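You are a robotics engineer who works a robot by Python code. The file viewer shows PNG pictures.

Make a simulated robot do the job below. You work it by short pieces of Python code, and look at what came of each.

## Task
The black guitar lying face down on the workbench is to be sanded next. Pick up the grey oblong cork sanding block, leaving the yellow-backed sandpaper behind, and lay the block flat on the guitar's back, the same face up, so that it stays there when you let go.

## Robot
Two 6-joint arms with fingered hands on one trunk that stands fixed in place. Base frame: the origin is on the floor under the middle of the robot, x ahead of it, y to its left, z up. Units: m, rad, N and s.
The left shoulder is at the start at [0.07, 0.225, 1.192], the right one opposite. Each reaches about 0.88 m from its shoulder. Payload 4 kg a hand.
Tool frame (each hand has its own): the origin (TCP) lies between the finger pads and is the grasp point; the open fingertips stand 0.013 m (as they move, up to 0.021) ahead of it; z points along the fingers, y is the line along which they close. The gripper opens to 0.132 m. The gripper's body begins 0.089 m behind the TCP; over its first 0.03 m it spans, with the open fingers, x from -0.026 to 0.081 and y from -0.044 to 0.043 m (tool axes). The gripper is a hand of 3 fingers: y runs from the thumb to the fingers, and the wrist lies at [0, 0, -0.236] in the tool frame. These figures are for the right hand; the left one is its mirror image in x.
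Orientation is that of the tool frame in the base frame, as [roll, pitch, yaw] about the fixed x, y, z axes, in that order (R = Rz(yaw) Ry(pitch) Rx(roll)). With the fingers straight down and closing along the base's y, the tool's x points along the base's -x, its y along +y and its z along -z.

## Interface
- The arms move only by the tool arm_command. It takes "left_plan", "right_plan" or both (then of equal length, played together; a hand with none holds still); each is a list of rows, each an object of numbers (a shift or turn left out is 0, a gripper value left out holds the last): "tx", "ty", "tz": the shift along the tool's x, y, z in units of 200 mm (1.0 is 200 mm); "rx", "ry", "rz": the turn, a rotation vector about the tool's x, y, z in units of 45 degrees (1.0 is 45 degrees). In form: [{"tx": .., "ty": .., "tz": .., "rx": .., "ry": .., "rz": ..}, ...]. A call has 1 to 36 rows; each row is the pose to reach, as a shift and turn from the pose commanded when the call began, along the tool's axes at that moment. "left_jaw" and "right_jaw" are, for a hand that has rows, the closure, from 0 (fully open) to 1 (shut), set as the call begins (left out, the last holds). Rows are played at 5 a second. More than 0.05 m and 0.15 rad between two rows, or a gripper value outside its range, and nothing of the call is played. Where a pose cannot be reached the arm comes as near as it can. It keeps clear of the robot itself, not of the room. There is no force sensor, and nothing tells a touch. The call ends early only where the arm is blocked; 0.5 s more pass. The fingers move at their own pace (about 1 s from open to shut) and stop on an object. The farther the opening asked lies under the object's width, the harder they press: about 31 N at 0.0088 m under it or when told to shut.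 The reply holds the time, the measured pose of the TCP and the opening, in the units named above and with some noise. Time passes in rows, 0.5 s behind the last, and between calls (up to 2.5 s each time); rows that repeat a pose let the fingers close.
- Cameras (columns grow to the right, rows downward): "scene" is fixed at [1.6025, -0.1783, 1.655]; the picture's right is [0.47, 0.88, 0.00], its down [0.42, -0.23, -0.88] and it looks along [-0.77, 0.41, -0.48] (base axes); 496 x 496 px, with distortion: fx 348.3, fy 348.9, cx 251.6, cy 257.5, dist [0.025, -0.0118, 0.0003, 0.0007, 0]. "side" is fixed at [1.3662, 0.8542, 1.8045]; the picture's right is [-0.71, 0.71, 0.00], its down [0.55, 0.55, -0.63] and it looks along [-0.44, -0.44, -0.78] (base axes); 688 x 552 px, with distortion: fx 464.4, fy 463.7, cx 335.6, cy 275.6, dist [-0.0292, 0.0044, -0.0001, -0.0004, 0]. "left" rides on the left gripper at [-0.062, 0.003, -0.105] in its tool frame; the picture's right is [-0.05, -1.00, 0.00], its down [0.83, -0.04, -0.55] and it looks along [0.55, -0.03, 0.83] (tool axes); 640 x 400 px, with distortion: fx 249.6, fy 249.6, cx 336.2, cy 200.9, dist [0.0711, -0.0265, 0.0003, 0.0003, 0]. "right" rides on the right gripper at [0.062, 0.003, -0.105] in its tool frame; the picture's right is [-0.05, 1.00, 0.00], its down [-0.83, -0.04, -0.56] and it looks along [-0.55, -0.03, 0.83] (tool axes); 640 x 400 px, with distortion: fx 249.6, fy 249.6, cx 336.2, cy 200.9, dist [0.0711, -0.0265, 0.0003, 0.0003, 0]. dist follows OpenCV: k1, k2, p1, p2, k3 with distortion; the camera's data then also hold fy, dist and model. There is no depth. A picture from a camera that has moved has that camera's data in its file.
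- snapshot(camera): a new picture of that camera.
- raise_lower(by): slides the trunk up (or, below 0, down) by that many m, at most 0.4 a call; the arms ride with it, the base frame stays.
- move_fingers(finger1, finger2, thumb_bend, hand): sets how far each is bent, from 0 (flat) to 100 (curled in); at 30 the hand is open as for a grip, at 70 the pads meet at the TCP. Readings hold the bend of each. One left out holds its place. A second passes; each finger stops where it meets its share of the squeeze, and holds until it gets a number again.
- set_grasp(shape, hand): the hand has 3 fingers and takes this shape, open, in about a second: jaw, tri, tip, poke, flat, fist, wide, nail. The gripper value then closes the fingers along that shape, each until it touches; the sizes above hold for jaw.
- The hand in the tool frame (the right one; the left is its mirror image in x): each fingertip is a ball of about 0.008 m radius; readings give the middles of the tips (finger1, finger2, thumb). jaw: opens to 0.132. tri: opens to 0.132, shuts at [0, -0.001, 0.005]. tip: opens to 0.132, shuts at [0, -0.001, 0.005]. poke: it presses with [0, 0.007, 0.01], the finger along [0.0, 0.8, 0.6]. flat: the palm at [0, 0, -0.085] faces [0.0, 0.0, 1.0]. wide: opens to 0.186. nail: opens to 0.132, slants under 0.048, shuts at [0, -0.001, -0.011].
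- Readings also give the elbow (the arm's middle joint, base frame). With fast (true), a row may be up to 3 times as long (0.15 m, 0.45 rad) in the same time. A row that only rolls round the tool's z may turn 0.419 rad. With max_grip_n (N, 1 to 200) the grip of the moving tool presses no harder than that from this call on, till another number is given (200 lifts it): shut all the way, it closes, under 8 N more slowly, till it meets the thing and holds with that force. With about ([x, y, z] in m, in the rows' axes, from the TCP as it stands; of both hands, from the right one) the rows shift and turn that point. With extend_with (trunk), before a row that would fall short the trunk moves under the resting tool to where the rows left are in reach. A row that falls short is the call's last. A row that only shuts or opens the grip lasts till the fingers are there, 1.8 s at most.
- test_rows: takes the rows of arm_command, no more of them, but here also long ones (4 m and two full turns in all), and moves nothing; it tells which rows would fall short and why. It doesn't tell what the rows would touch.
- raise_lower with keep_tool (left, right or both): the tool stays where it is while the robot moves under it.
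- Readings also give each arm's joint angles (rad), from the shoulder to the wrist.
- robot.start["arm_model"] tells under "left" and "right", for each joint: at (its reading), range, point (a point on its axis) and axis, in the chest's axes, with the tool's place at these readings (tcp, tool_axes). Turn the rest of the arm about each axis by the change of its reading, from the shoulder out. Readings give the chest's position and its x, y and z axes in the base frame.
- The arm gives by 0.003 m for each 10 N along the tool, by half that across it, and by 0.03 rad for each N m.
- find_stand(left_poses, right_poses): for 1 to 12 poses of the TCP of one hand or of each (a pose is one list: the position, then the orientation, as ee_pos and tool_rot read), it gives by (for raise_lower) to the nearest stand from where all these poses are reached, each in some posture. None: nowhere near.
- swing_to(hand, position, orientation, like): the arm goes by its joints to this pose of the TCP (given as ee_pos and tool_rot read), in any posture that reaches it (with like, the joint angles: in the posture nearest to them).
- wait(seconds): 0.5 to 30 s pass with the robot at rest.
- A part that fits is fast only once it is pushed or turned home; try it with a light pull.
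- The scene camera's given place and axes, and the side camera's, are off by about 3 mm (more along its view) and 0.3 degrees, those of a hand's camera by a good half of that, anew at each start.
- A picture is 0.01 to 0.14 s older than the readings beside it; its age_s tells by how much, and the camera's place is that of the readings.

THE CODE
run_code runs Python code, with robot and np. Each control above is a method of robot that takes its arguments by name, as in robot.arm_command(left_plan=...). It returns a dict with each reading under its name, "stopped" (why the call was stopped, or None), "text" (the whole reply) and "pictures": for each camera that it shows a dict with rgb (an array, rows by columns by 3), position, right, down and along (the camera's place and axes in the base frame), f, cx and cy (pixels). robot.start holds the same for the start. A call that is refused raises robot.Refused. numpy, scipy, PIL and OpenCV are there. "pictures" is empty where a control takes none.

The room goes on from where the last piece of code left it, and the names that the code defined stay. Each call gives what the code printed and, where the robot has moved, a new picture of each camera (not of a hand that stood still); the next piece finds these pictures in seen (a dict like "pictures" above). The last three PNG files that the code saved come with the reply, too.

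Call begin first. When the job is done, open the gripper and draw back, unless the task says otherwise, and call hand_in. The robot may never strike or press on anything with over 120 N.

Request:
begin()

```text
The code runs in /workdir/runs/start0.
time_s: 0.0
left_ee_pos: [0.661, 0.2252, 1.113]
left_tool_rot: [3.141, 0.002, 3.142]
left_width: 0.1317
left_shape: jaw
left_bend: [30.0, 30.0, 30.0]
left_fingertips: [[-0.012, 0.074, 0.005], [0.0116, 0.0749, 0.0054], [-0.0002, -0.0753, 0.0037]]
left_joint angles: [2.365, 0.0, 0.0, 1.011, 0.0, -1.332, 1.569]
left_elbow: [0.3169, 0.2241, 1.3998]
right_ee_pos: [0.6622, -0.224, 1.114]
right_tool_rot: [3.141, 0.002, 3.141]
right_width: 0.1318
right_shape: jaw
right_bend: [30.0, 30.0, 30.0]
right_fingertips: [[0.0121, 0.074, 0.0055], [-0.0116, 0.0738, 0.0053], [-0.0005, -0.0748, 0.0042]]
right_joint angles: [2.365, 0.0, 0.0, 1.009, 0.0, -1.333, -1.571]
right_elbow: [0.3192, -0.2231, 1.4003]
trunk travel left (down, up): [-0.725, 0.115]
chest position: [0.0243, 0.0001, 1.1906]
chest axes: [[0.9998, 0.0, -0.0192], [0.0, 1.0, 0.0], [0.0192, 0.0, 0.9998]]
at 0 s; pictures: scene, right, left, side
```

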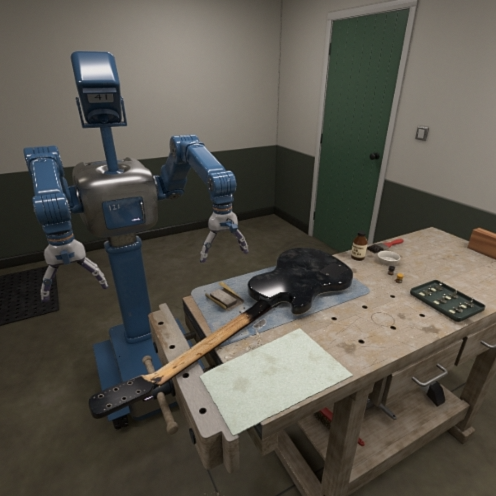

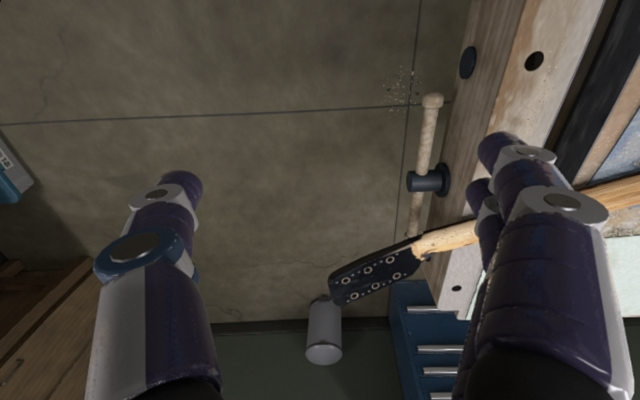

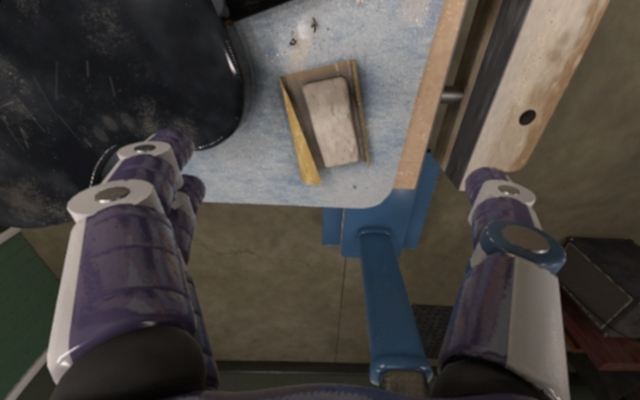

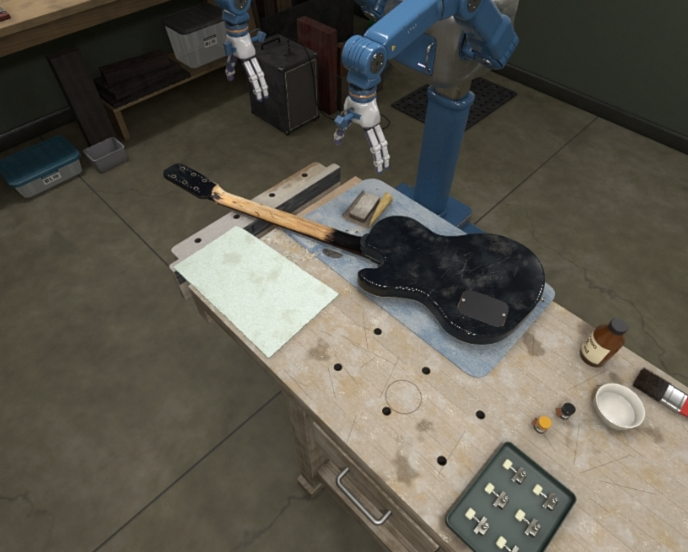

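```python
from PIL import Image
import cv2
P=robot.start['pictures']
for k,v in P.items():
    print(k,{a:(b if a!='rgb' else b.shape) for a,b in v.items()})
def crop(p,box,s,name):
    im=Image.fromarray(p['rgb']).crop(box)
    im=im.resize((int(im.width*s),int(im.height*s)),Image.BICUBIC)
    im.save(name)
crop(P['left'],(240,20,420,220),5,'a.png')
crop(P['side'],(320,160,440,260),8,'b.png')
crop(P['scene'],(180,250,300,350),8,'c.png')
print(robot.start.keys())
print(robot.start['arm_model'])
```

```text
scene {'position': array([ 1.6025, -0.1783,  1.655 ]), 'right': array([0.4724, 0.8814, 0.    ]), 'down': array([ 0.4211, -0.2257, -0.8785]), 'along': array([-0.7743,  0.415 , -0.4777]), 'f': 348.3, 'cx': 251.6, 'cy': 257.5, 'fy': 348.9, 'dist': array([ 0.025 , -0.0118,  0.0003,  0.0007,  0.    ]), 'model': 'radial', 'age_s': 0.084, 'rgb': (496, 496, 3)}
right {'position': array([ 0.5995, -0.2225,  1.219 ]), 'right': array([ 5.170e-02,  9.987e-01, -5.000e-04]), 'down': array([ 0.8303, -0.0427,  0.5557]), 'along': array([ 0.5549, -0.0291, -0.8314]), 'f': 249.6, 'cx': 336.2, 'cy': 200.9, 'fy': 249.6, 'dist': array([ 0.0711, -0.0265,  0.0003,  0.0003,  0.    ]), 'model': 'radial', 'age_s': 0.111, 'rgb': (400, 640, 3)}
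left {'position': array([0.7231, 0.227 , 1.2184]), 'right': array([ 5.230e-02, -9.986e-01,  8.000e-04]), 'down': array([-0.8323, -0.0431,  0.5526]), 'along': array([-0.5518, -0.0296, -0.8335]), 'f': 249.6, 'cx': 336.2, 'cy': 200.9, 'fy': 249.6, 'dist': array([ 0.0711, -0.0265,  0.0003,  0.0003,  0.    ]), 'model': 'radial', 'age_s': 0.113, 'rgb': (400, 640, 3)}
side {'position': array([1.3662, 0.8542, 1.8045]), 'right': array([-0.7074,  0.7068,  0.    ]), 'down': array([ 0.5497,  0.5501, -0.6287]), 'along': array([-0.4443, -0.4447, -0.7777]), 'f': 464.4, 'cx': 335.6, 'cy': 275.6, 'fy': 463.7, 'dist': array([-0.0292,  0.0044, -0.0001, -0.0004,  0.    ]), 'model': 'radial', 'age_s': 0.08, 'rgb': (552, 688, 3)}
dict_keys(['stopped', 'text', 'time_s', 'left_ee_pos', 'left_tool_rot', 'left_width', 'left_shape', 'left_bend', 'left_fingertips', 'left_joint angles', 'left_elbow', 'right_ee_pos', 'right_tool_rot', 'right_width', 'right_shape', 'right_bend', 'right_fingertips', 'right_joint angles', 'right_elbow', 'trunk travel left (down, up)', 'chest position', 'chest axes', 'pictures', 'arm_model'])
{'left': {'at': [2.3651, 0.00017, 0.0, 1.01107, 0.0007, -1.33238, 1.56975], 'range': [[-1.15192, 2.96706], [-0.40143, 2.56563], [0.0, 0.0], [0.03491, 2.51327], [-2.86234, 2.86234], [-2.00713, 2.00713], [-3.00197, 3.00197]], 'point': [[0.0471, 0.155, 0.0013], [0.0471, 0.225, 0.0013], [0.1135, 0.225, 0.0717], [0.2905, 0.225, 0.2151], [0.3959, 0.2251, 0.2246], [0.6076, 0.2251, 0.1822], [0.6099, 0.225, 0.1273]], 'axis': [[0.0, -1.0, 0.0], [-0.7267, 0.0, 0.687], [0.0, 0.0, 0.0], [-0.0001, 1.0, -0.0001], [-0.9805, -0.0001, 0.1963], [0.0002, -1.0, 0.0008], [-0.0409, 0.0008, 0.9992]], 'slides': [False, False, False, False, False, False, False], 'tcp': [0.6173, 0.2249, -0.0539], 'tool_axes':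 [[-0.9992, 0.0008, -0.0409], [0.0008, 1.0, -0.0008], [0.0409, -0.0008, -0.9992]]}, 'right': {'at': [2.36422, 0.00017, 0.0, 1.00897, 0.0, -1.33378, -1.57115], 'range': [[-1.15192, 2.96706], [-0.40143, 2.56563], [0.0, 0.0], [0.03491, 2.51327], [-2.86234, 2.86234], [-2.00713, 2.00713], [-3.00197, 3.00197]], 'point': [[0.0471, -0.155, 0.0013], [0.0471, -0.225, 0.0013], [0.1136, -0.225, 0.0716], [0.2907, -0.2251, 0.2149], [0.3961, -0.2251, 0.2245], [0.6078, -0.2251, 0.1824], [0.6101, -0.2251, 0.1274]], 'axis': [[0.0, -1.0, 0.0], [0.7261, 0.0, -0.6876], [0.0, 0.0, 0.0], [0.0001, 1.0, 0.0001], [0.9808, -0.0001, -0.1952], [-0.0001, -1.0, -0.0002], [0.0405, 0.0002, -0.9992]], 'slides': [False, False, False, False, False, False, False], 'tcp': [0.6174, -0.2251, -0.0538], 'tool_axes': [[-0.9992, -0.0002, -0.0405], [-0.0002, 1.0, 0.0001], [0.0405, 0.0002, -0.9992]]}}
at 0 s; pictures: a.png, b.png, c.png
```

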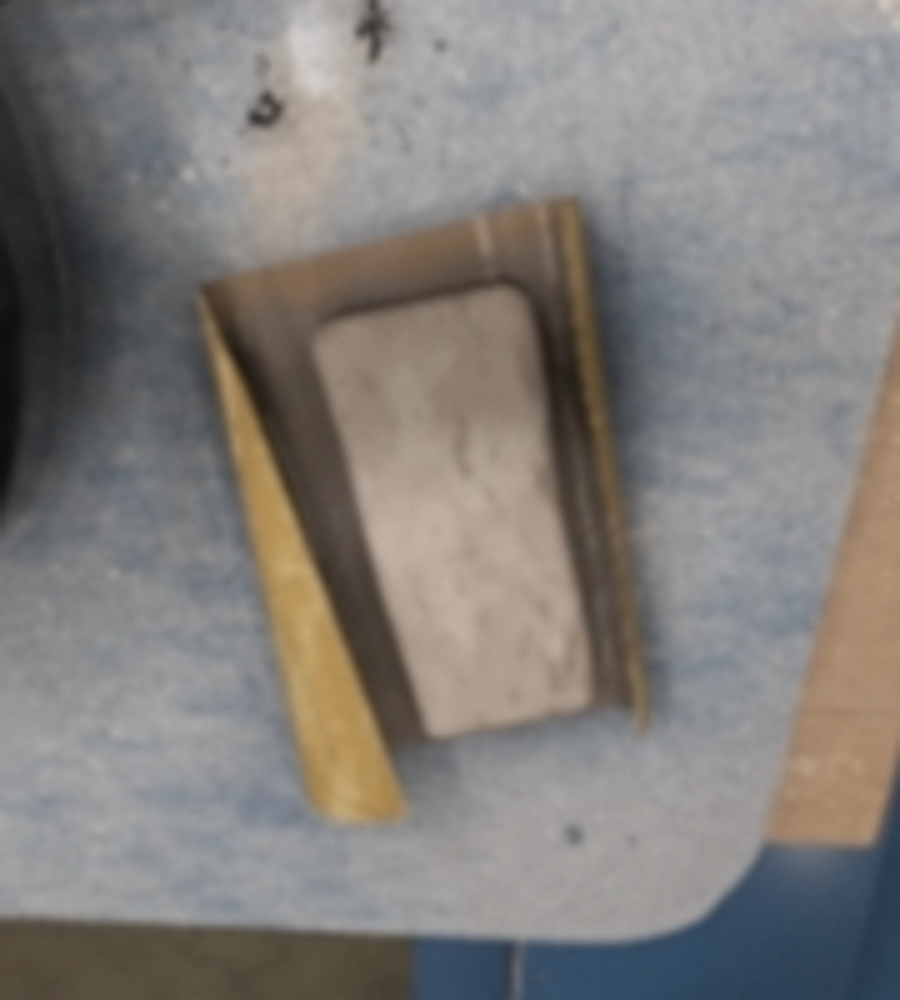

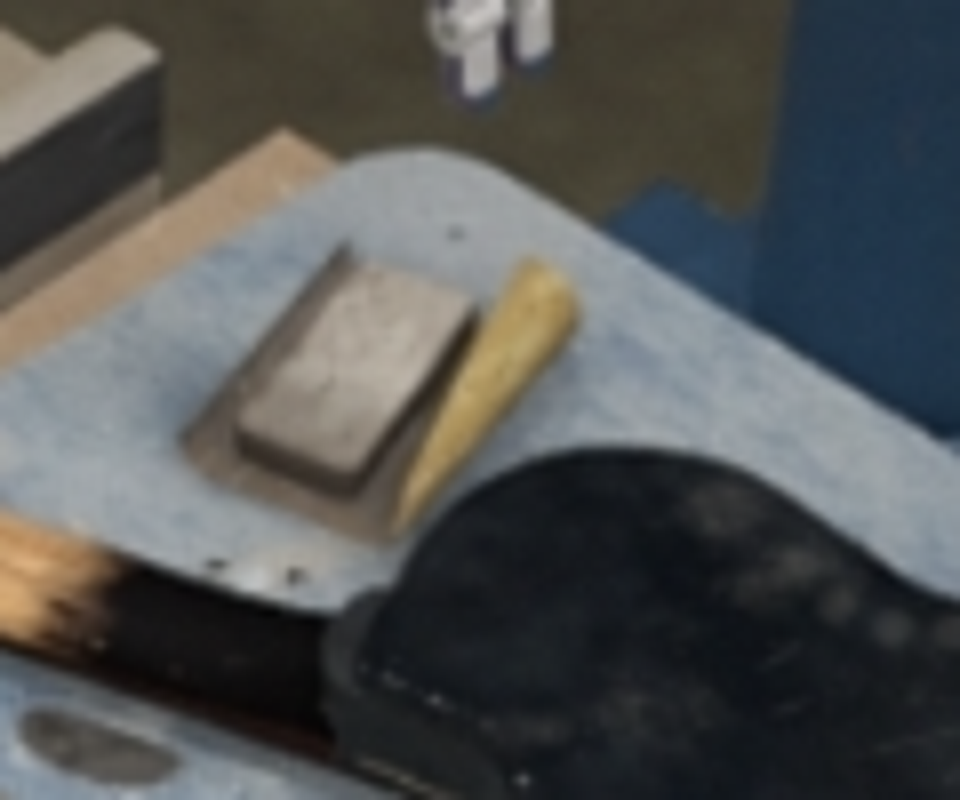

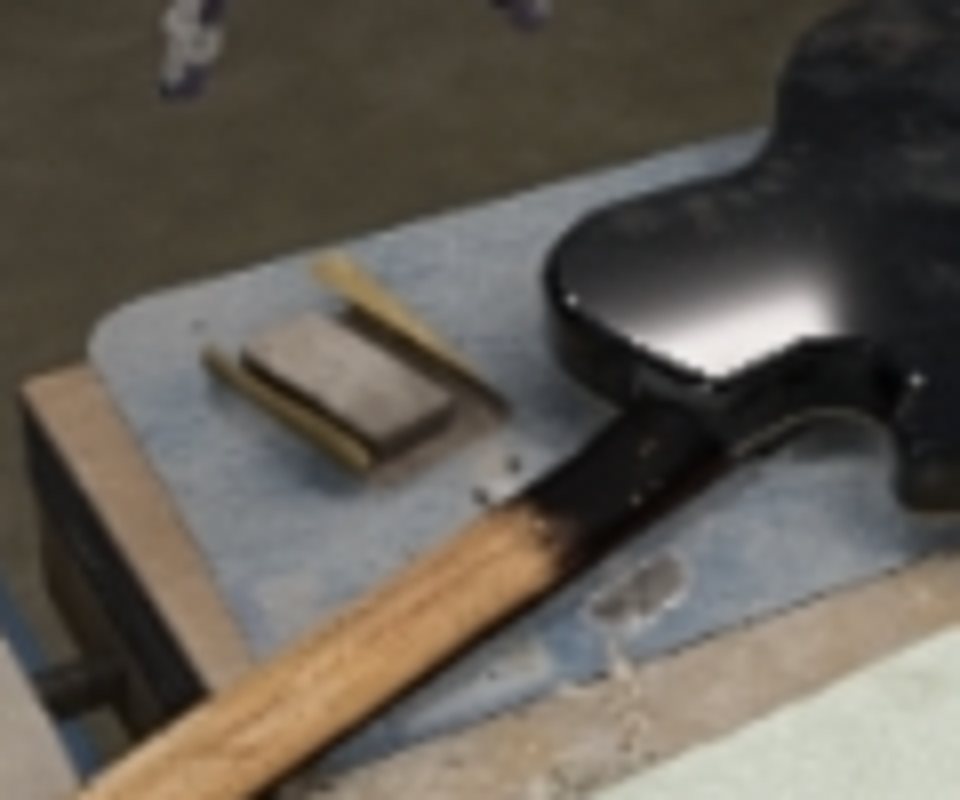

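```python
from scipy.spatial.transform import Rotation as Rot
np.set_printoptions(precision=4,suppress=True)
def KD(p): return np.array([[p['f'],0,p['cx']],[0,p.get('fy',p['f']),p['cy']],[0,0,1]]),np.array(p['dist'],float)
def Rc(p): return np.array([p['right'],p['down'],p['along']],float)
def ray(p,uv):
    K,D=KD(p)
    x=cv2.undistortPointsIter(np.array([[uv]],float),K,D,None,None,(3,100,1e-10))[0,0]
    d=Rc(p).T@np.array([x[0],x[1],1.]); return np.array(p['position'],float),d/np.linalg.norm(d)
def proj(p,X):
    K,D=KD(p); X=np.atleast_2d(np.array(X,float))
    Xc=(X-p['position'])@Rc(p).T
    return cv2.projectPoints(Xc,np.zeros(3),np.zeros(3),K,D)[0][:,0]
def tri(obs):
    A=np.zeros((3,3));b=np.zeros(3)
    for p,uv in obs:
        o,d=ray(p,uv);M=np.eye(3)-np.outer(d,d);A+=M;b+=M@o
    X=np.linalg.solve(A,b)
    return X,[np.round(proj(p,X)[0]-uv,1) for p,uv in obs]
def onz(p,uv,z):
    o,d=ray(p,uv);return o+d*(z-o[2])/d[2]
def un(box,s,uv): return (box[0]+(uv[0]+.5)/s-.5,box[1]+(uv[1]+.5)/s-.5)
L=lambda *uv:(P['left'],un((240,20),5,uv))
S=lambda *uv:(P['side'],un((320,160),8,uv))
C=lambda *uv:(P['scene'],un((180,250),8,uv))
pts={'far+y':[L(310,328),S(355,480),C(458,400)],
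'far-y':[L(525,278),S(232,428),C(378,447)],
'near+y':[L(428,742),S(482,303),C(315,310)],
'near-y':[L(594,705),S(362,258),C(238,350)],
'paper far+y':[L(200,290),S(395,540),C(510,412)],
'paper far-y':[L(575,200),S(182,438),C(368,470)],
'paper near-y':[L(645,730),S(345,243),C(207,352)],
'dot':[L(573,833),S(456,234),C(198,325)],
'spot':[L(265,108),S(295,575),C(513,463)],
'spot2':[L(372,25),S(215,567),C(482,494)]}
for k,v in pts.items(): print(k,*tri(v))
```

```text
far+y [0.671  0.2627 0.9219] [array([-1. ,  3.3]), array([-1.1, -0.2]), array([0.5, 0.3])]
far-y [0.6834 0.2167 0.9218] [array([-0.9,  3. ]), array([-1.2,  0.3]), array([ 0.3, -0.1])]
near+y [0.5738 0.2345 0.9218] [array([-0.8,  2.6]), array([-0.9,  0.1]), array([0.4, 0.4])]
near-y [0.5876 0.1904 0.9229] [array([0.5, 2.3]), array([-0.7,  0.4]), array([0.5, 0.1])]
paper far+y [0.6757 0.2865 0.9118] [array([0.2, 3.1]), array([-1. ,  0.2]), array([ 0.6, -0.1])]
paper far-y [0.6976 0.2068 0.9213] [array([-0.4,  3.6]), array([-1.1, -0.1]), array([0.7, 0.1])]
paper near-y [0.5811 0.1772 0.9206] [array([-0.3,  1.5]), array([-0.4, -0.3]), array([0.4, 0.4])]
dot [0.5367 0.1905 0.9044] [array([0. , 3.3]), array([-0.9,  0.1]), array([0.8, 0.6])]
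spot [0.7092 0.2714 0.9097] [array([-0.3,  3.8]), array([-1.2, -0.2]), array([0.7, 0.1])]
spot2 [0.7242 0.2493 0.9099] [array([-0.2,  3.8]), array([-0.9, -0.5]), array([0.9, 0.3])]
at 0 s; pictures: none, as the robot has not moved
```

```python
def Rof(rpy): return Rot.from_euler('xyz',rpy).as_matrix()
def Rdown(yaw): # yaw 0: start orientation
    return Rot.from_euler('z',yaw).as_matrix()@np.diag([-1.,1,-1])
last=robot.start
cmd={'p':np.array(last['left_ee_pos'],float),'R':Rof(last['left_tool_rot'])}
def rows_to(p,R,step=0.025,ang=0.12,hold=1,nmin=1):
    p0,R0=cmd['p'],cmd['R']
    d=R0.T@(np.array(p)-p0); rv=Rot.from_matrix(R0.T@R).as_rotvec()
    n=max(nmin,int(np.ceil(max(np.linalg.norm(d)/step,np.linalg.norm(rv)/ang))))
    rows=[]
    for i in list(range(1,n+1))+[n]*hold:
        a=d*i/n/0.2; b=rv*i/n/(np.pi/4)
        rows.append(dict(tx=a[0],ty=a[1],tz=a[2],rx=b[0],ry=b[1],rz=b[2]))
    return [{k:float(v) for k,v in r.items()} for r in rows]
def show(r):
    print('stopped',r['stopped'],'pos',r['left_ee_pos'],'rot',r['left_tool_rot'],'w',r['left_width'],'bend',r['left_bend'],'tips',r['left_fingertips'])
def goto(p,R=None,step=0.025,ang=0.12,hold=1,**kw):
    global last
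    if R is None: R=cmd['R']
    r=robot.arm_command(left_plan=rows_to(p,R,step,ang,hold),**kw)
    cmd['p']=np.array(p,float);cmd['R']=R;last=r;show(r)
    return r
yaw=np.radians(15.7-90)
views=[P['left']]
print(robot.test_rows(left_plan=rows_to([0.629,0.226,1.04],Rdown(yaw)))['text'])
r=goto([0.629,0.226,1.113],Rdown(yaw))
views.append(robot.snapshot(camera='left')['pictures']['left'])
r=goto([0.629,0.226,1.02],Rdown(yaw))
views.append(robot.snapshot(camera='left')['pictures']['left'])
print(r['text'])
Image.fromarray(views[1]['rgb']).resize((1280,800),Image.BICUBIC).save('a.png')
Image.fromarray(views[2]['rgb']).resize((1280,800),Image.BICUBIC).save('b.png')
```

```text
every row is in reach
left fingertips at the last pose, as now bent (base frame): [[0.703, 0.234, 1.036], [0.696, 0.257, 1.036], [0.556, 0.205, 1.036]]
stopped None pos [0.6277, 0.2273, 1.1138] rot [3.139, 0.004, 1.849] w 0.1317 bend [30.0, 30.0, 30.0] tips [[-0.012, 0.074, 0.005], [0.0116, 0.0749, 0.0054], [-0.0002, -0.0753, 0.0037]]
stopped None pos [0.6272, 0.2256, 1.0206] rot [3.141, 0.002, 1.849] w 0.1317 bend [30.0, 30.0, 30.0] tips [[-0.012, 0.074, 0.005], [0.0116, 0.0749, 0.0054], [-0.0002, -0.0753, 0.0037]]
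time_s: 4.9
left_ee_pos: [0.6272, 0.2256, 1.0206]
left_tool_rot: [3.141, 0.002, 1.849]
left_width: 0.1317
left_shape: jaw
left_bend: [30.0, 30.0, 30.0]
left_fingertips: [[-0.012, 0.074, 0.005], [0.0116, 0.0749, 0.0054], [-0.0002, -0.0753, 0.0037]]
left_joint angles: [2.381, 0.002, 0.0, 1.347, 0.002, -1.012, 0.274]
left_elbow: [0.3148, 0.2232, 1.4058]
right_ee_pos: [0.6625, -0.2243, 1.1145]
right_tool_rot: [3.141, 0.002, 3.141]
right_width: 0.1318
right_shape: jaw
right_bend: [30.0, 30.0, 30.0]
right_fingertips: [[0.0121, 0.074, 0.0055], [-0.0116, 0.0738, 0.0053], [-0.0005, -0.0748, 0.0042]]
right_joint angles: [2.361, 0.0, 0.0, 1.002, 0.0, -1.337, -1.571]
right_elbow: [0.3163, -0.2272, 1.3984]
left joints allow a turn about the tool's z of: [3.142, -2.618]
trunk travel left (down, up): [-0.725, 0.115]
chest position: [0.0222, 0.0009, 1.1921]
chest axes: [[0.9998, 0.0, -0.0191], [0.0, 1.0, 0.0], [0.0191, 0.0, 0.9998]]
at 5 s; pictures: scene, left, side, a.png, b.png
```

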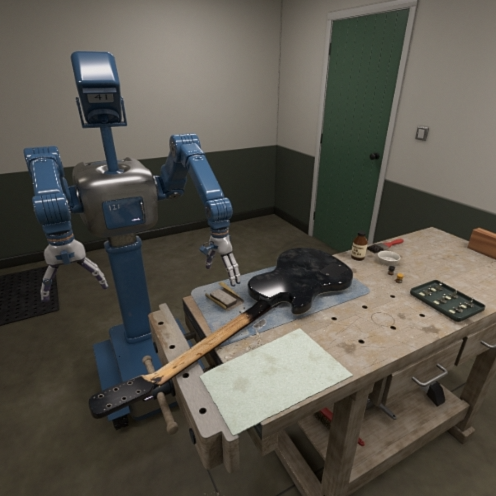

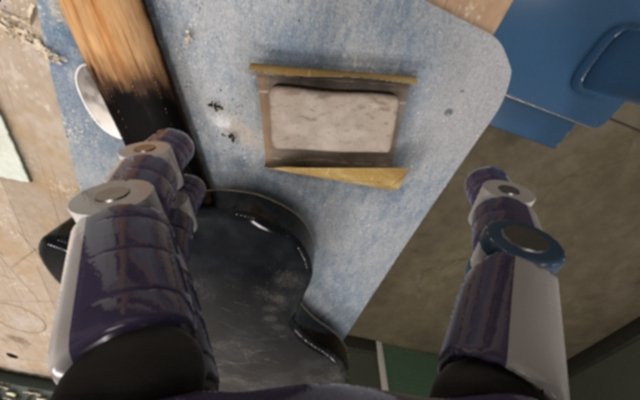

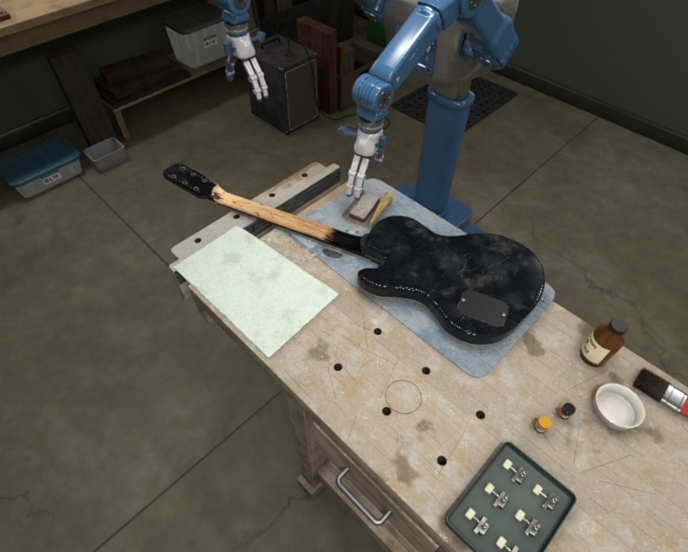

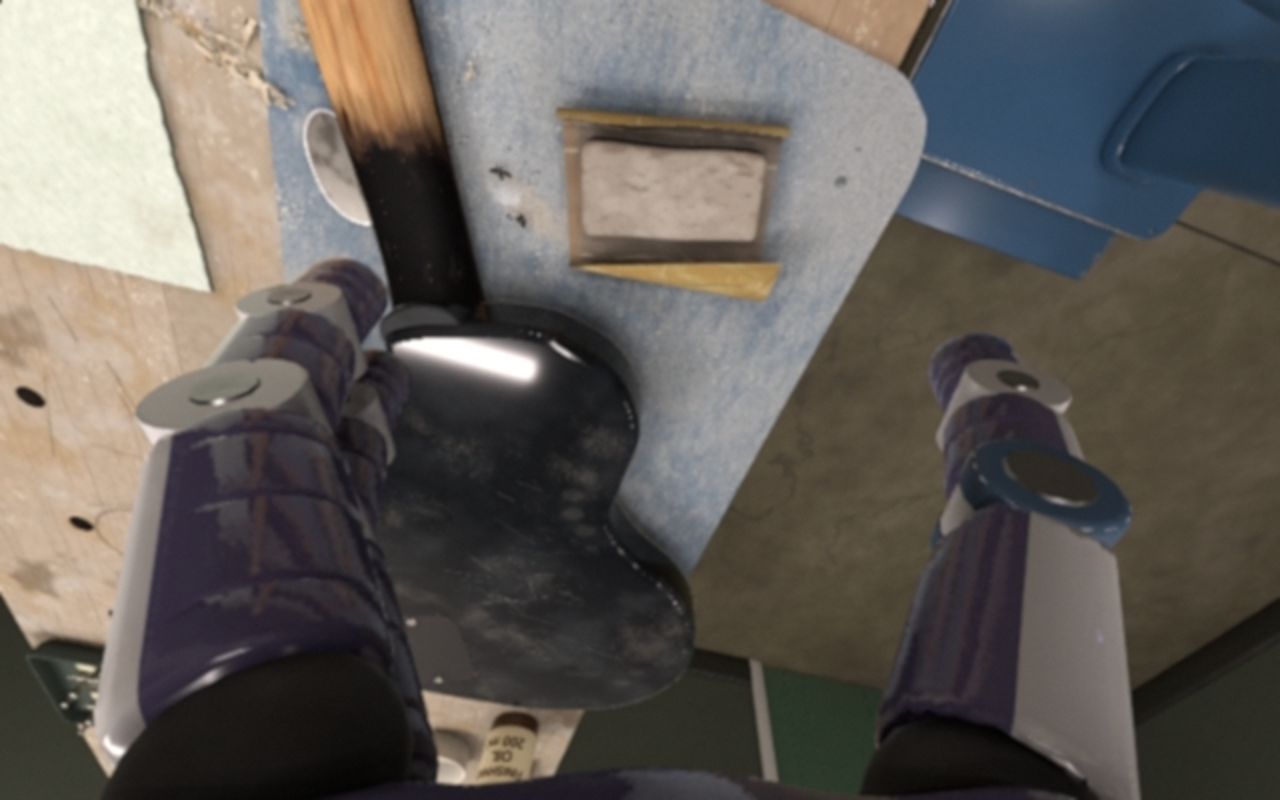

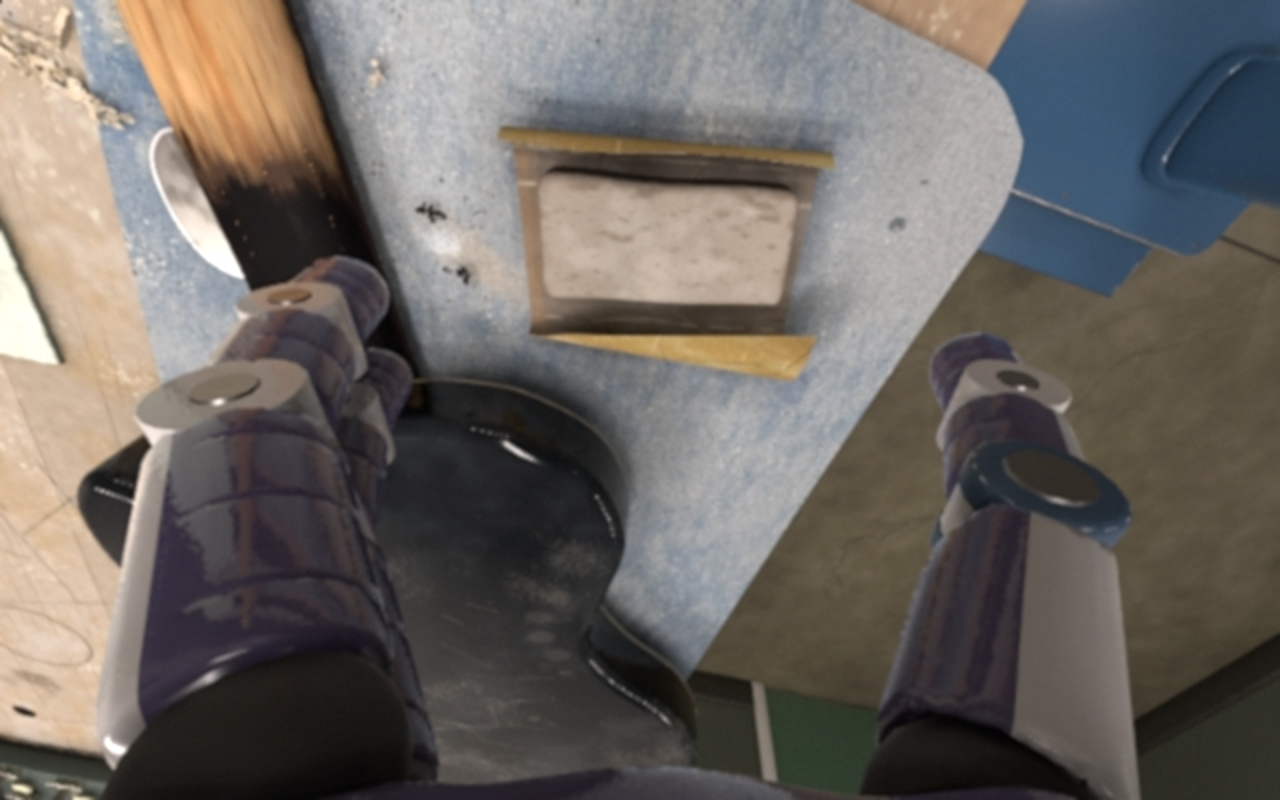

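```python
def snap():
    r=robot.snapshot(camera='left'); p=r['pictures']['left']; views.append(p); return p
goto([0.70,0.226,1.08]); snap()
goto([0.56,0.24,1.08]); snap()
goto([0.62,0.36,1.09]); snap()
goto([0.74,0.36,1.09]); snap()
goto([0.78,0.48,1.09]); snap()
goto([0.66,0.48,1.09]); snap()
for n,i in zip('abc',(5,6,7)):
    Image.fromarray(views[i]['rgb']).resize((1280,800),Image.BICUBIC).save(n+'.png')
```

```text
stopped None pos [0.6988, 0.2244, 1.0818] rot [-3.134, 0.0, 1.848] w 0.1317 bend [30.0, 30.0, 30.0] tips [[-0.012, 0.074, 0.005], [0.0116, 0.0749, 0.0054], [-0.0002, -0.0753, 0.0037]]
stopped None pos [0.56, 0.2386, 1.081] rot [3.14, 0.002, 1.846] w 0.1317 bend [30.0, 30.0, 30.0] tips [[-0.012, 0.074, 0.005], [0.0116, 0.0749, 0.0054], [-0.0002, -0.0753, 0.0037]]
stopped None pos [0.6196, 0.3603, 1.0912] rot [3.138, 0.002, 1.845] w 0.1317 bend [30.0, 30.0, 30.0] tips [[-0.012, 0.074, 0.005], [0.0116, 0.0749, 0.0054], [-0.0002, -0.0753, 0.0037]]
stopped None pos [0.6873, 0.3601, 1.0899] rot [-3.124, 0.004, 1.841] w 0.1317 bend [30.0, 30.0, 30.0] tips [[-0.012, 0.074, 0.005], [0.0116, 0.0749, 0.0054], [-0.0002, -0.0753, 0.0037]]
stopped None pos [0.6875, 0.3608, 1.0902] rot [-3.124, 0.004, 1.843] w 0.1317 bend [30.0, 30.0, 30.0] tips [[-0.012, 0.074, 0.005], [0.0116, 0.0749, 0.0054], [-0.0002, -0.0753, 0.0037]]
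stopped None pos [0.5669, 0.3611, 1.0898] rot [3.135, 0.002, 1.841] w 0.1317 bend [30.0, 30.0, 30.0] tips [[-0.012, 0.074, 0.005], [0.0116, 0.0749, 0.0054], [-0.0002, -0.0753, 0.0037]]
at 16 s; pictures: scene, left, side, a.png, b.png, c.png
```

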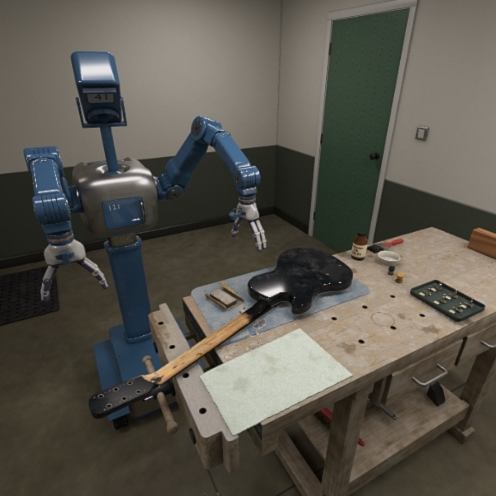

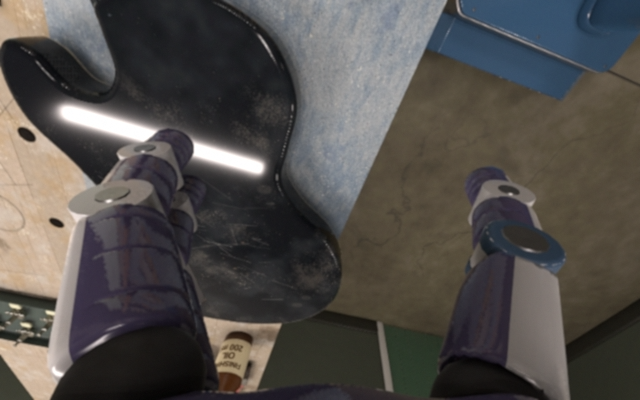

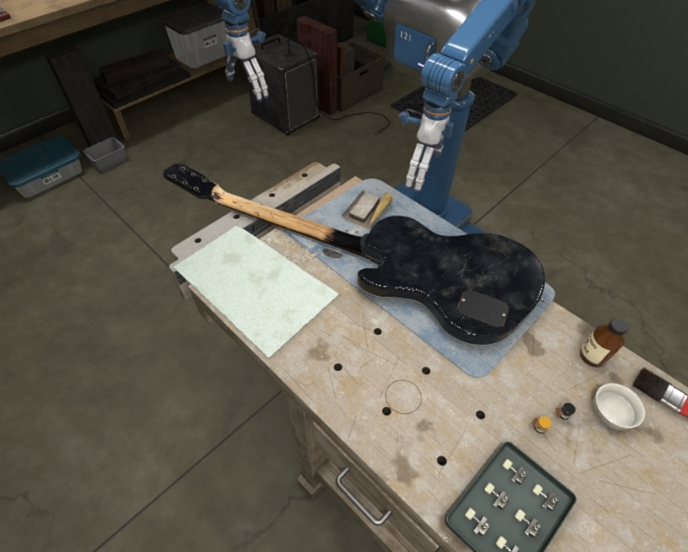

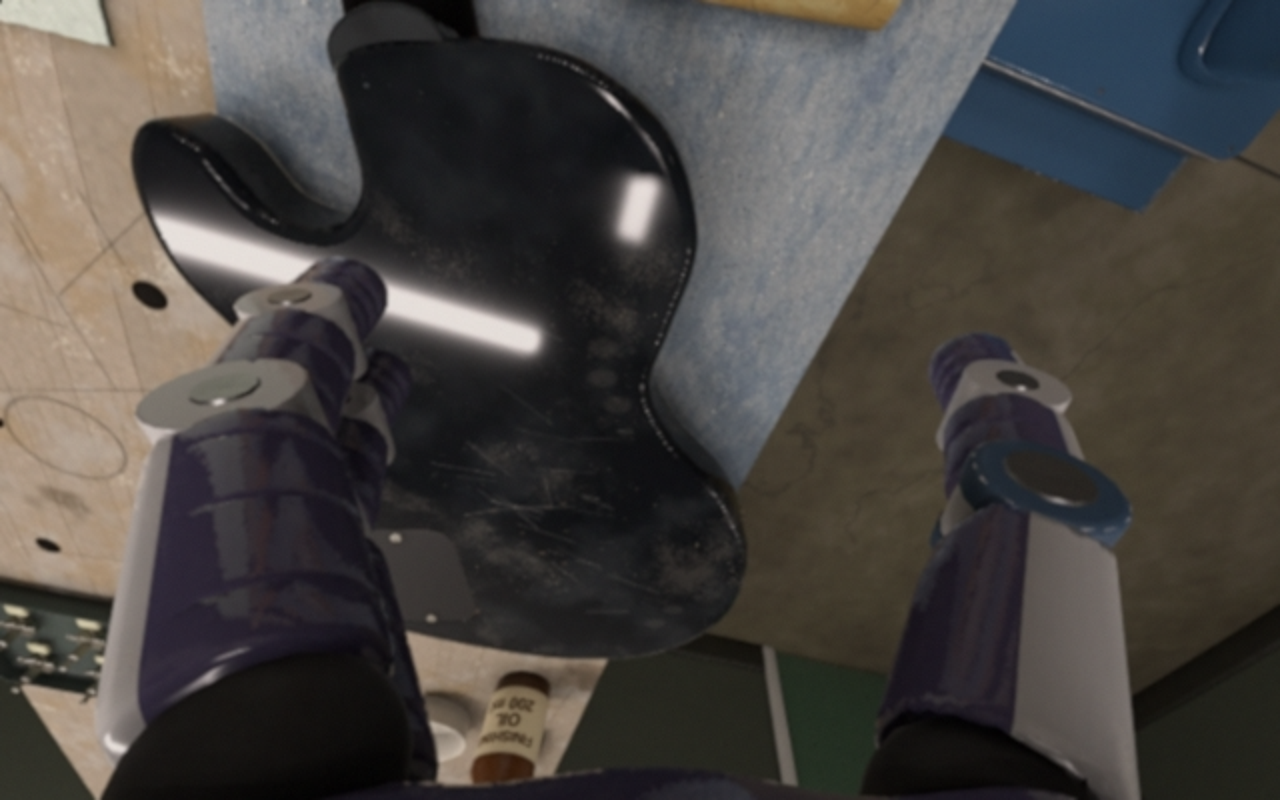

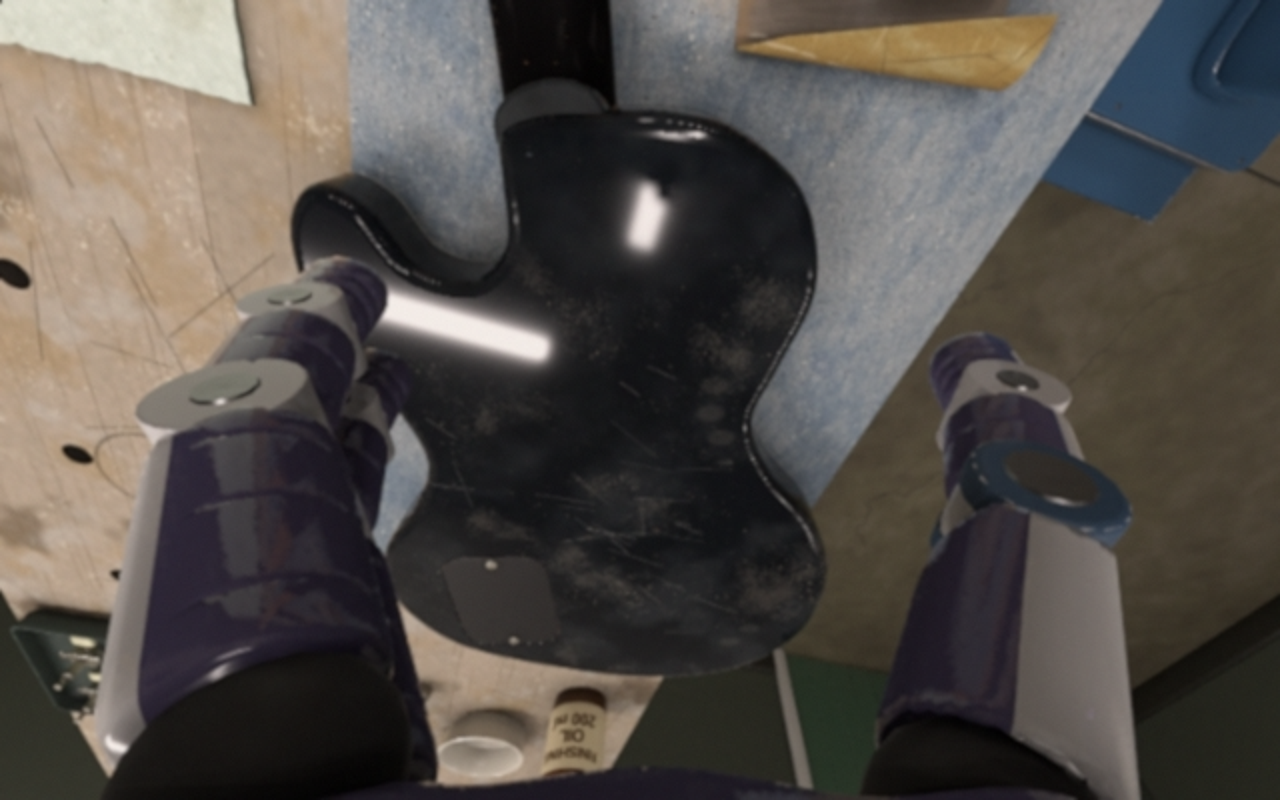

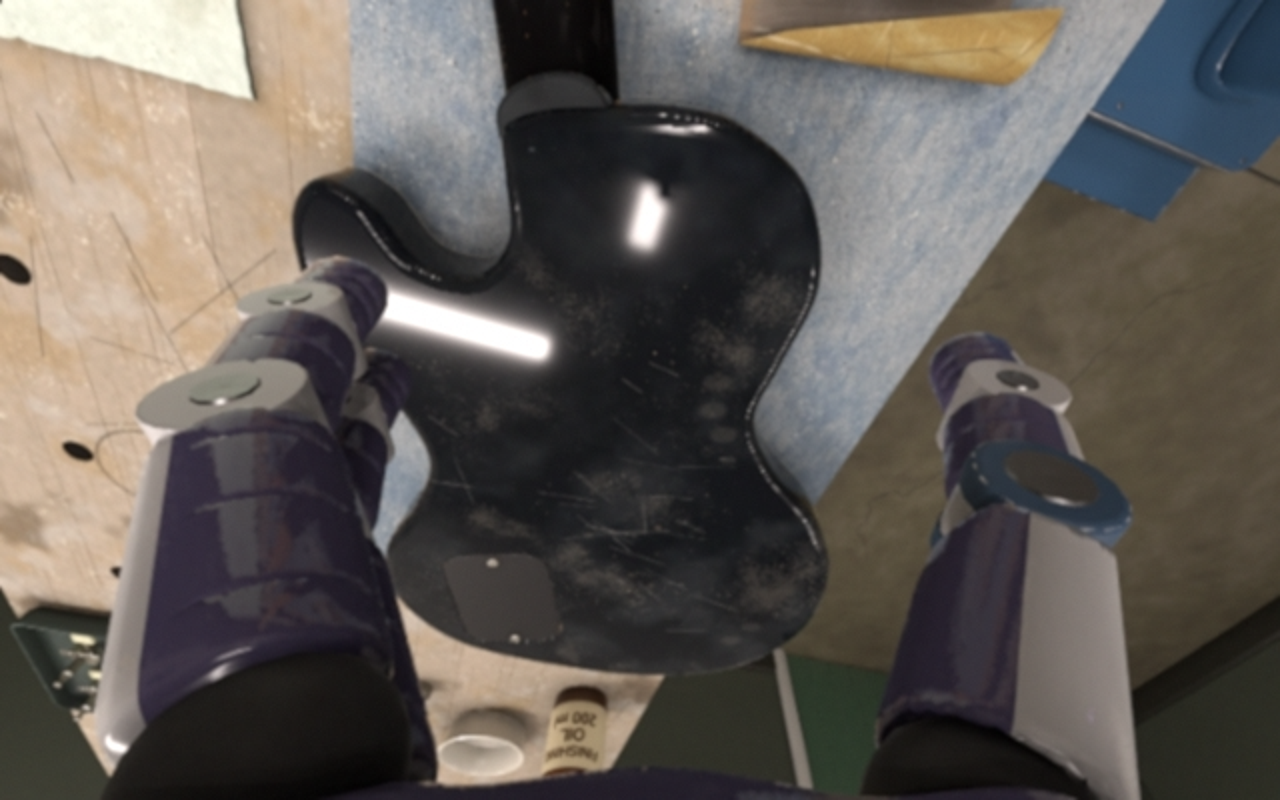

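```python
print(last['text'])
cmd['p']=np.array(last['left_ee_pos'],float); cmd['R']=Rof(last['left_tool_rot'])
# feature tracks across the hand views
sift=cv2.SIFT_create(contrastThreshold=0.008)
mask=np.full((800,1280),255,np.uint8)
cv2.fillPoly(mask,[np.array([(85,800),(120,400),(220,280),(330,240),(400,270),(425,370),(400,540),(450,760),(850,750),(915,370),(960,320),(1030,330),(1145,490),(1150,800)])],0)
def feats(p):
    g=cv2.cvtColor(p['rgb'],cv2.COLOR_RGB2GRAY); g=cv2.resize(g,(1280,800),interpolation=cv2.INTER_CUBIC)
    g=cv2.createCLAHE(3.0,(8,8)).apply(g)
    k,d=sift.detectAndCompute(g,mask)
    return np.array([((a.pt[0]+.5)/2-.5-.125,(a.pt[1]+.5)/2-.5-.125) for a in k]),d
F=[feats(p) for p in views]
print([len(f[0]) for f in F])
bf=cv2.BFMatcher()
M=[]
for i in range(len(views)):
    for j in range(i+1,len(views)):
        if np.linalg.norm(views[i]['position']-views[j]['position'])<0.02: continue
        n=0
        for a,b in bf.knnMatch(F[i][1],F[j][1],k=2):
            if a.distance<0.72*b.distance:
                u,v=F[i][0][a.queryIdx],F[j][0][a.trainIdx]
                X,e=tri([(views[i],u),(views[j],v)])
                if np.abs(e).max()<4 and -0.1<X[2]<1.05: M.append((i,j,u,v,X,e));n+=1
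        print(i,j,n,end='; ')
print(len(M))
```

```text
time_s: 16.1
left_ee_pos: [0.5669, 0.3611, 1.0898]
left_tool_rot: [3.135, 0.002, 1.841]
left_width: 0.1317
left_shape: jaw
left_bend: [30.0, 30.0, 30.0]
left_fingertips: [[-0.012, 0.074, 0.005], [0.0116, 0.0749, 0.0054], [-0.0002, -0.0753, 0.0037]]
left_joint angles: [2.646, 0.368, 0.0, 1.492, -0.356, -1.124, 0.239]
left_elbow: [0.237, 0.3393, 1.4422]
right_ee_pos: [0.6608, -0.2252, 1.1126]
right_tool_rot: [3.141, 0.002, 3.141]
right_width: 0.1318
right_shape: jaw
right_bend: [30.0, 30.0, 30.0]
right_fingertips: [[0.0121, 0.074, 0.0055], [-0.0116, 0.0738, 0.0053], [-0.0005, -0.0748, 0.0042]]
right_joint angles: [2.36, 0.0, 0.0, 1.002, 0.0, -1.339, -1.571]
right_elbow: [0.3163, -0.2272, 1.3984]
left joints allow a turn about the tool's z of: [3.142, -2.793]
trunk travel left (down, up): [-0.725, 0.115]
chest position: [0.0221, 0.001, 1.1921]
chest axes: [[0.9998, -0.0001, -0.0191], [0.0001, 1.0, -0.0001], [0.0191, 0.0001, 0.9998]]
[10229, 10328, 10959, 10812, 9999, 10313, 10468, 10840, 10579]
0 1 89; 0 2 30; 0 3 99; 0 4 34; 0 5 40; 0 6 99; 0 7 83; 0 8 21; 1 2 399; 1 3 846; 1 4 370; 1 5 141; 1 6 275; 1 7 256; 1 8 128; 2 3 303; 2 4 532; 2 5 132; 2 6 111; 2 7 122; 2 8 78; 3 4 195; 3 5 84; 3 6 149; 3 7 156; 3 8 67; 4 5 199; 4 6 97; 4 7 108; 4 8 259; 5 6 578; 5 7 666; 5 8 623; 6 8 336; 7 8 365; 8070
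at 16 s; pictures: none, as the robot has not moved
```

```python
from scipy.optimize import least_squares
def norm_pts(p,uv):
    K,D=KD(p); x=cv2.undistortPointsIter(np.array(uv,float).reshape(-1,1,2),K,D,None,None,(3,100,1e-10))[:,0]
    return np.c_[x,np.ones(len(x))]
def orth(R):
    u,s,v=np.linalg.svd(R);return u@v
def ba(views,M):
    I=np.array([m[0] for m in M]);J=np.array([m[1] for m in M])
    U=norm_pts(views[0],[m[2] for m in M]);V=norm_pts(views[0],[m[3] for m in M])
    n=len(views)
    R0=np.array([orth(Rc(p)).T for p in views]);T0=np.array([p['position'] for p in views])
    def poses(x):
        dR=Rot.from_rotvec(x[:3]).as_matrix(); e=x[6:].reshape(n,6)
        R=Rot.from_rotvec(e[:,:3]).as_matrix()@R0@dR
        T=T0+R0@x[3:6]+e[:,3:]
        return R,T
    def res(x):
        R,T=poses(x)
        a=np.einsum('nij,nj->ni',R[I],U);b=np.einsum('nij,nj->ni',R[J],V);t=T[J]-T[I]
        t/=np.linalg.norm(t,axis=1)[:,None]
        r=np.einsum('ni,ni->n',np.cross(a,b),t)
        s=np.sqrt((np.cross(t,a)**2).sum(1)+(np.cross(t,b)**2).sum(1))
        r=r/s*250/0.5
        r=np.sign(r)*np.sqrt(np.log1p(r*r))
        e=x[6:].reshape(n,6)
        return np.r_[r*0.5,x[:3]/0.004,x[3:6]/0.002,e[:,:3].ravel()/0.0015,e[:,3:].ravel()/0.0006]
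    s=least_squares(res,np.zeros(6+6*n),x_scale=1e-3)
    R,T=poses(s.x)
    out=[dict(p,position=T[i],right=R[i][:,0],down=R[i][:,1],along=R[i][:,2]) for i,p in enumerate(views)]
    return s.x,out
xba,VW=ba(views,M)
print(xba[:6]);print(xba[6:].reshape(-1,6))
def cloud(VW,M,emax=0.5,bmin=0.06):
    out=[]
    for i,j,u,v,_,_ in M:
        if np.linalg.norm(VW[i]['position']-VW[j]['position'])<bmin: continue
        X,e=tri([(VW[i],u),(VW[j],v)])
        if np.abs(e).max()<emax: out.append(np.r_[X,i,j])
    return np.array(out)
CL=cloud(VW,M)
def ortho(p,z,x0,x1,y0,y1,res):
    xs=np.arange(x1,x0,-res);ys=np.arange(y1,y0,-res)
    X,Y=np.meshgrid(xs,ys,indexing='ij')
    Z=z(X,Y) if callable(z) else np.full_like(X,z)
    uv=proj(p,np.c_[X.ravel(),Y.ravel(),Z.ravel()]).reshape(*X.shape,2).astype(np.float32)
    return cv2.remap(p['rgb'],uv[...,0],uv[...,1],cv2.INTER_CUBIC)
im=ortho(VW[7],0.96,0.45,0.95,0.1,0.8,0.0006).copy()
for X in CL:
    if 0.89<X[2]<0.99:
        c=cv2.applyColorMap(np.uint8([[(X[2]-.89)/.1*255]]),cv2.COLORMAP_JET)[0,0][::-1]
        cv2.circle(im,(int((0.8-X[1])/0.0006),int((0.95-X[0])/0.0006)),2,tuple(int(a) for a in c),-1)
Image.fromarray(im).save('a.png')
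print(np.histogram(CL[:,2],np.arange(0.89,0.99,0.002)))
```

```text
[-0.0018 -0.0031  0.0022  0.0015  0.0014  0.0009]
[[ 0.0001  0.0007 -0.0006  0.     -0.0002  0.0002]
 [ 0.0011 -0.0005  0.0002  0.0004  0.0003  0.0005]
 [-0.0001 -0.     -0.0006  0.0009  0.0003 -0.0001]
 [-0.0001  0.0004  0.0005 -0.0002 -0.0001 -0.0005]
 [ 0.0011 -0.0011  0.0003 -0.0009 -0.     -0.0003]
 [-0.0015 -0.0007  0.0008 -0.0006  0.0003 -0.0001]
 [-0.0007  0.0017 -0.0009  0.0003  0.0005  0.0005]
 [-0.0002 -0.0005 -0.0007 -0.0004 -0.0004 -0.0001]
 [ 0.      0.0005  0.0004  0.0003 -0.0008 -0.    ]]
(array([   7,   24,   96,  479,  733, 1647, 1045,  136,   19,    9,    6,
          2,    5,    6,   10,   55,   64,   17,   16,   23,   38,   29,
         16,   11,   14,    3,    0,    3,    8,   10,   26,   94,  542,
        330,   52,   17,    4,    6,    1,    3,    0,    0,    1,    0,
          0,    0,    0,    0,    0]), array([0.89 , 0.892, 0.894, 0.896, 0.898, 0.9  , 0.902, 0.904, 0.906,
       0.908, 0.91 , 0.912, 0.914, 0.916, 0.918, 0.92 , 0.922, 0.924,
       0.926, 0.928, 0.93 , 0.932, 0.934, 0.936, 0.938, 0.94 , 0.942,
       0.944, 0.946, 0.948, 0.95 , 0.952, 0.954, 0.956, 0.958, 0.96 ,
       0.962, 0.964, 0.966, 0.968, 0.97 , 0.972, 0.974, 0.976, 0.978,
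       0.98 , 0.982, 0.984, 0.986, 0.988]))
at 16 s; pictures: a.png
```

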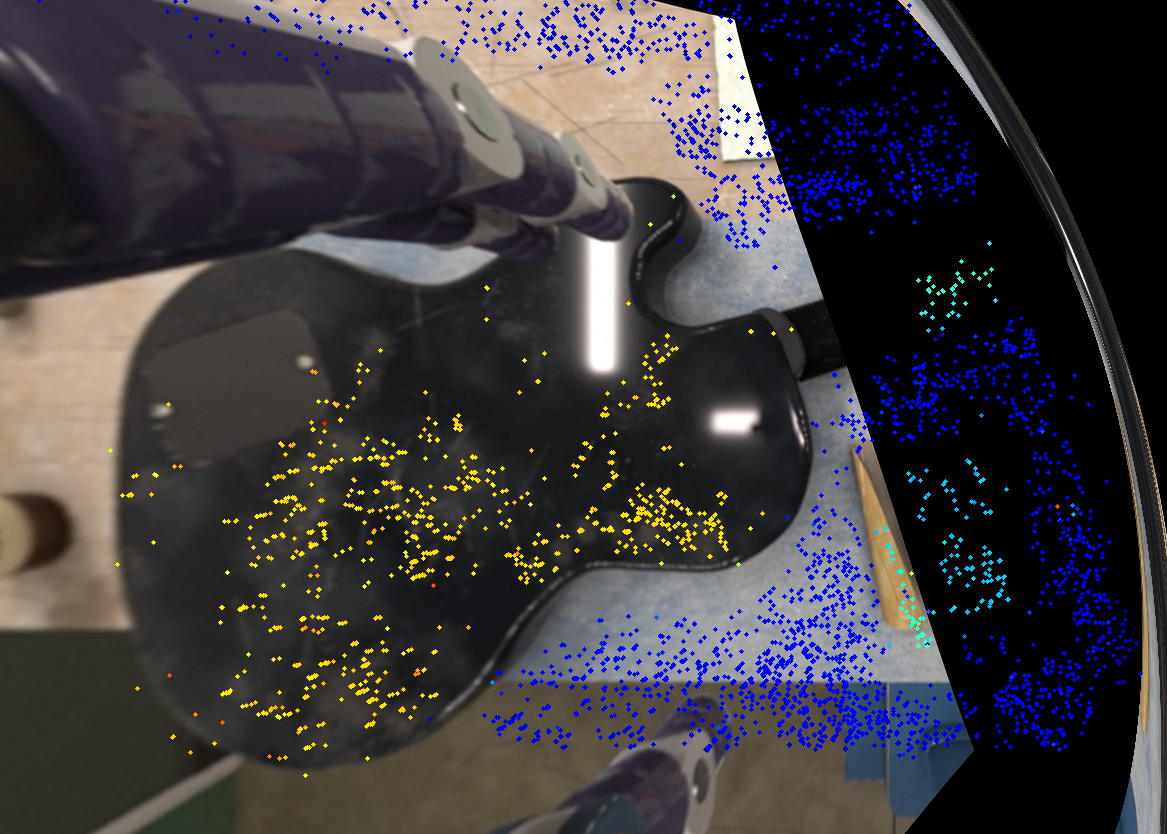

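```python
def plane(Q,c):
    A=np.c_[Q[:,0]-c[0],Q[:,1]-c[1],np.ones(len(Q))]
    s=least_squares(lambda x:A@x-Q[:,2],[0,0,np.median(Q[:,2])],loss='cauchy',f_scale=0.0007)
    return s.x,len(Q),np.median(np.abs(s.fun))
g=CL[(CL[:,2]>0.948)&(CL[:,2]<0.963)&(CL[:,1]>0.33)]
print('guitar',plane(g,(0.66,0.5)))
m=CL[(abs(CL[:,2]-0.901)<0.006)&(CL[:,1]>0.13)&(CL[:,1]<0.35)&(CL[:,0]>0.5)&(CL[:,0]<0.74)]
print('mat',plane(m,(0.63,0.226)))
b=CL[(abs(CL[:,2]-0.921)<0.004)&(abs(CL[:,1]-0.225)<0.03)&(abs(CL[:,0]-0.63)<0.05)]
print('block',plane(b,(0.63,0.226)))
ims=[]
for i in (2,3,4,0):
    im=ortho(VW[i],0.922,0.55,0.71,0.16,0.30,0.0003).copy()
    for x in np.arange(0.56,0.71,0.02):
        for y in np.arange(0.18,0.30,0.02):
            cv2.drawMarker(im,(int(round((0.30-y)/0.0003)),int(round((0.71-x)/0.0003))),(255,0,0),cv2.MARKER_CROSS,6)
    ims.append(im)
print(ims[0].shape)
Image.fromarray(np.vstack([np.hstack(ims[:2]),np.hstack(ims[2:])])).save('a.png')
im=ortho(P['side'],0.9555,0.45,0.95,0.1,0.8,0.0006).copy()
for x in np.arange(0.5,0.95,0.05):
    for y in np.arange(0.15,0.8,0.05):
        q=(int(round((0.8-y)/0.0006)),int(round((0.95-x)/0.0006)))
        cv2.drawMarker(im,q,(255,0,0),cv2.MARKER_CROSS,6); cv2.putText(im,'%.2f,%.2f'%(x,y),q,0,0.35,(255,255,0))
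Image.fromarray(im).save('b.png')
for p in ([0.65,0.53,1.0],[0.65,0.53,0.965],[0.64,0.55,1.0],[0.67,0.47,1.0],[0.66,0.51,1.0]):
    print(p,robot.test_rows(left_plan=rows_to(p,Rdown(yaw)))['text'])
```

```text
guitar (array([-0.0032,  0.0006,  0.9555]), 1074, np.float64(0.0007829986706509029))
mat (array([0.0028, 0.0034, 0.9018]), 1831, np.float64(0.0007007109234558051))
block (array([ 0.0009, -0.0011,  0.9221]), 124, np.float64(0.0007048986457014461))
(534, 467, 3)
[0.65, 0.53, 1.0] left hand would fall short: row 9, 10 (row 9: the arm is stretched; short by 0.016 m and 0.0 rad; no clear posture reaches the last pose from here; it does with the tool turned by [0.07, -0.244, 0.0] rad about the base axes; with extend_with the robot looks for a place from which the rows are in reach)
left fingertips at the last pose, as now bent (base frame): [[0.723, 0.539, 0.995], [0.717, 0.562, 0.995], [0.577, 0.51, 0.996]]
[0.65, 0.53, 0.965] left hand would fall short: row 10, 11 (row 10: the arm is stretched; short by 0.015 m and 0.0 rad; no clear posture reaches the last pose from here; it does with the tool turned by [0.07, -0.244, 0.0] rad about the base axes; with extend_with the robot looks for a place from which the rows are in reach)
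left fingertips at the last pose, as now bent (base frame): [[0.723, 0.539, 0.96], [0.717, 0.562, 0.96], [0.577, 0.51, 0.961]]
[0.64, 0.55, 1.0] left hand would fall short: row 9, 10 (row 9: the arm is stretched; short by 0.018 m and 0.0 rad; no clear posture reaches the last pose from here; it does with the tool turned by [0.07, -0.244, 0.0] rad about the base axes; with extend_with the robot looks for a place from which the rows are in reach)
left fingertips at the last pose, as now bent (base frame): [[0.713, 0.559, 0.995], [0.707, 0.582, 0.995], [0.567, 0.53, 0.996]]
[0.67, 0.47, 1.0] left hand would fall short: row 7, 8 (row 7: the arm is stretched; short by 0.006 m and 0.0 rad; no clear posture reaches the last pose from here; it does with the tool turned by [0.07, -0.244, 0.0] rad about the base axes; with extend_with the robot looks for a place from which the rows are in reach)
left fingertips at the last pose, as now bent (base frame): [[0.743, 0.479, 0.996], [0.737, 0.502, 0.995], [0.597, 0.45, 0.996]]
[0.66, 0.51, 1.0] left hand would fall short: row 8, 9 (row 8: the arm is stretched; short by 0.016 m and 0.0 rad; no clear posture reaches the last pose from here; it does with the tool turned by [0.07, -0.244, 0.0] rad about the base axes; with extend_with the robot looks for a place from which the rows are in reach)
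left fingertips at the last pose, as now bent (base frame): [[0.733, 0.519, 0.995], [0.727, 0.542, 0.995], [0.587, 0.49, 0.996]]
at 16 s; pictures: scene, side, a.png, b.png
```

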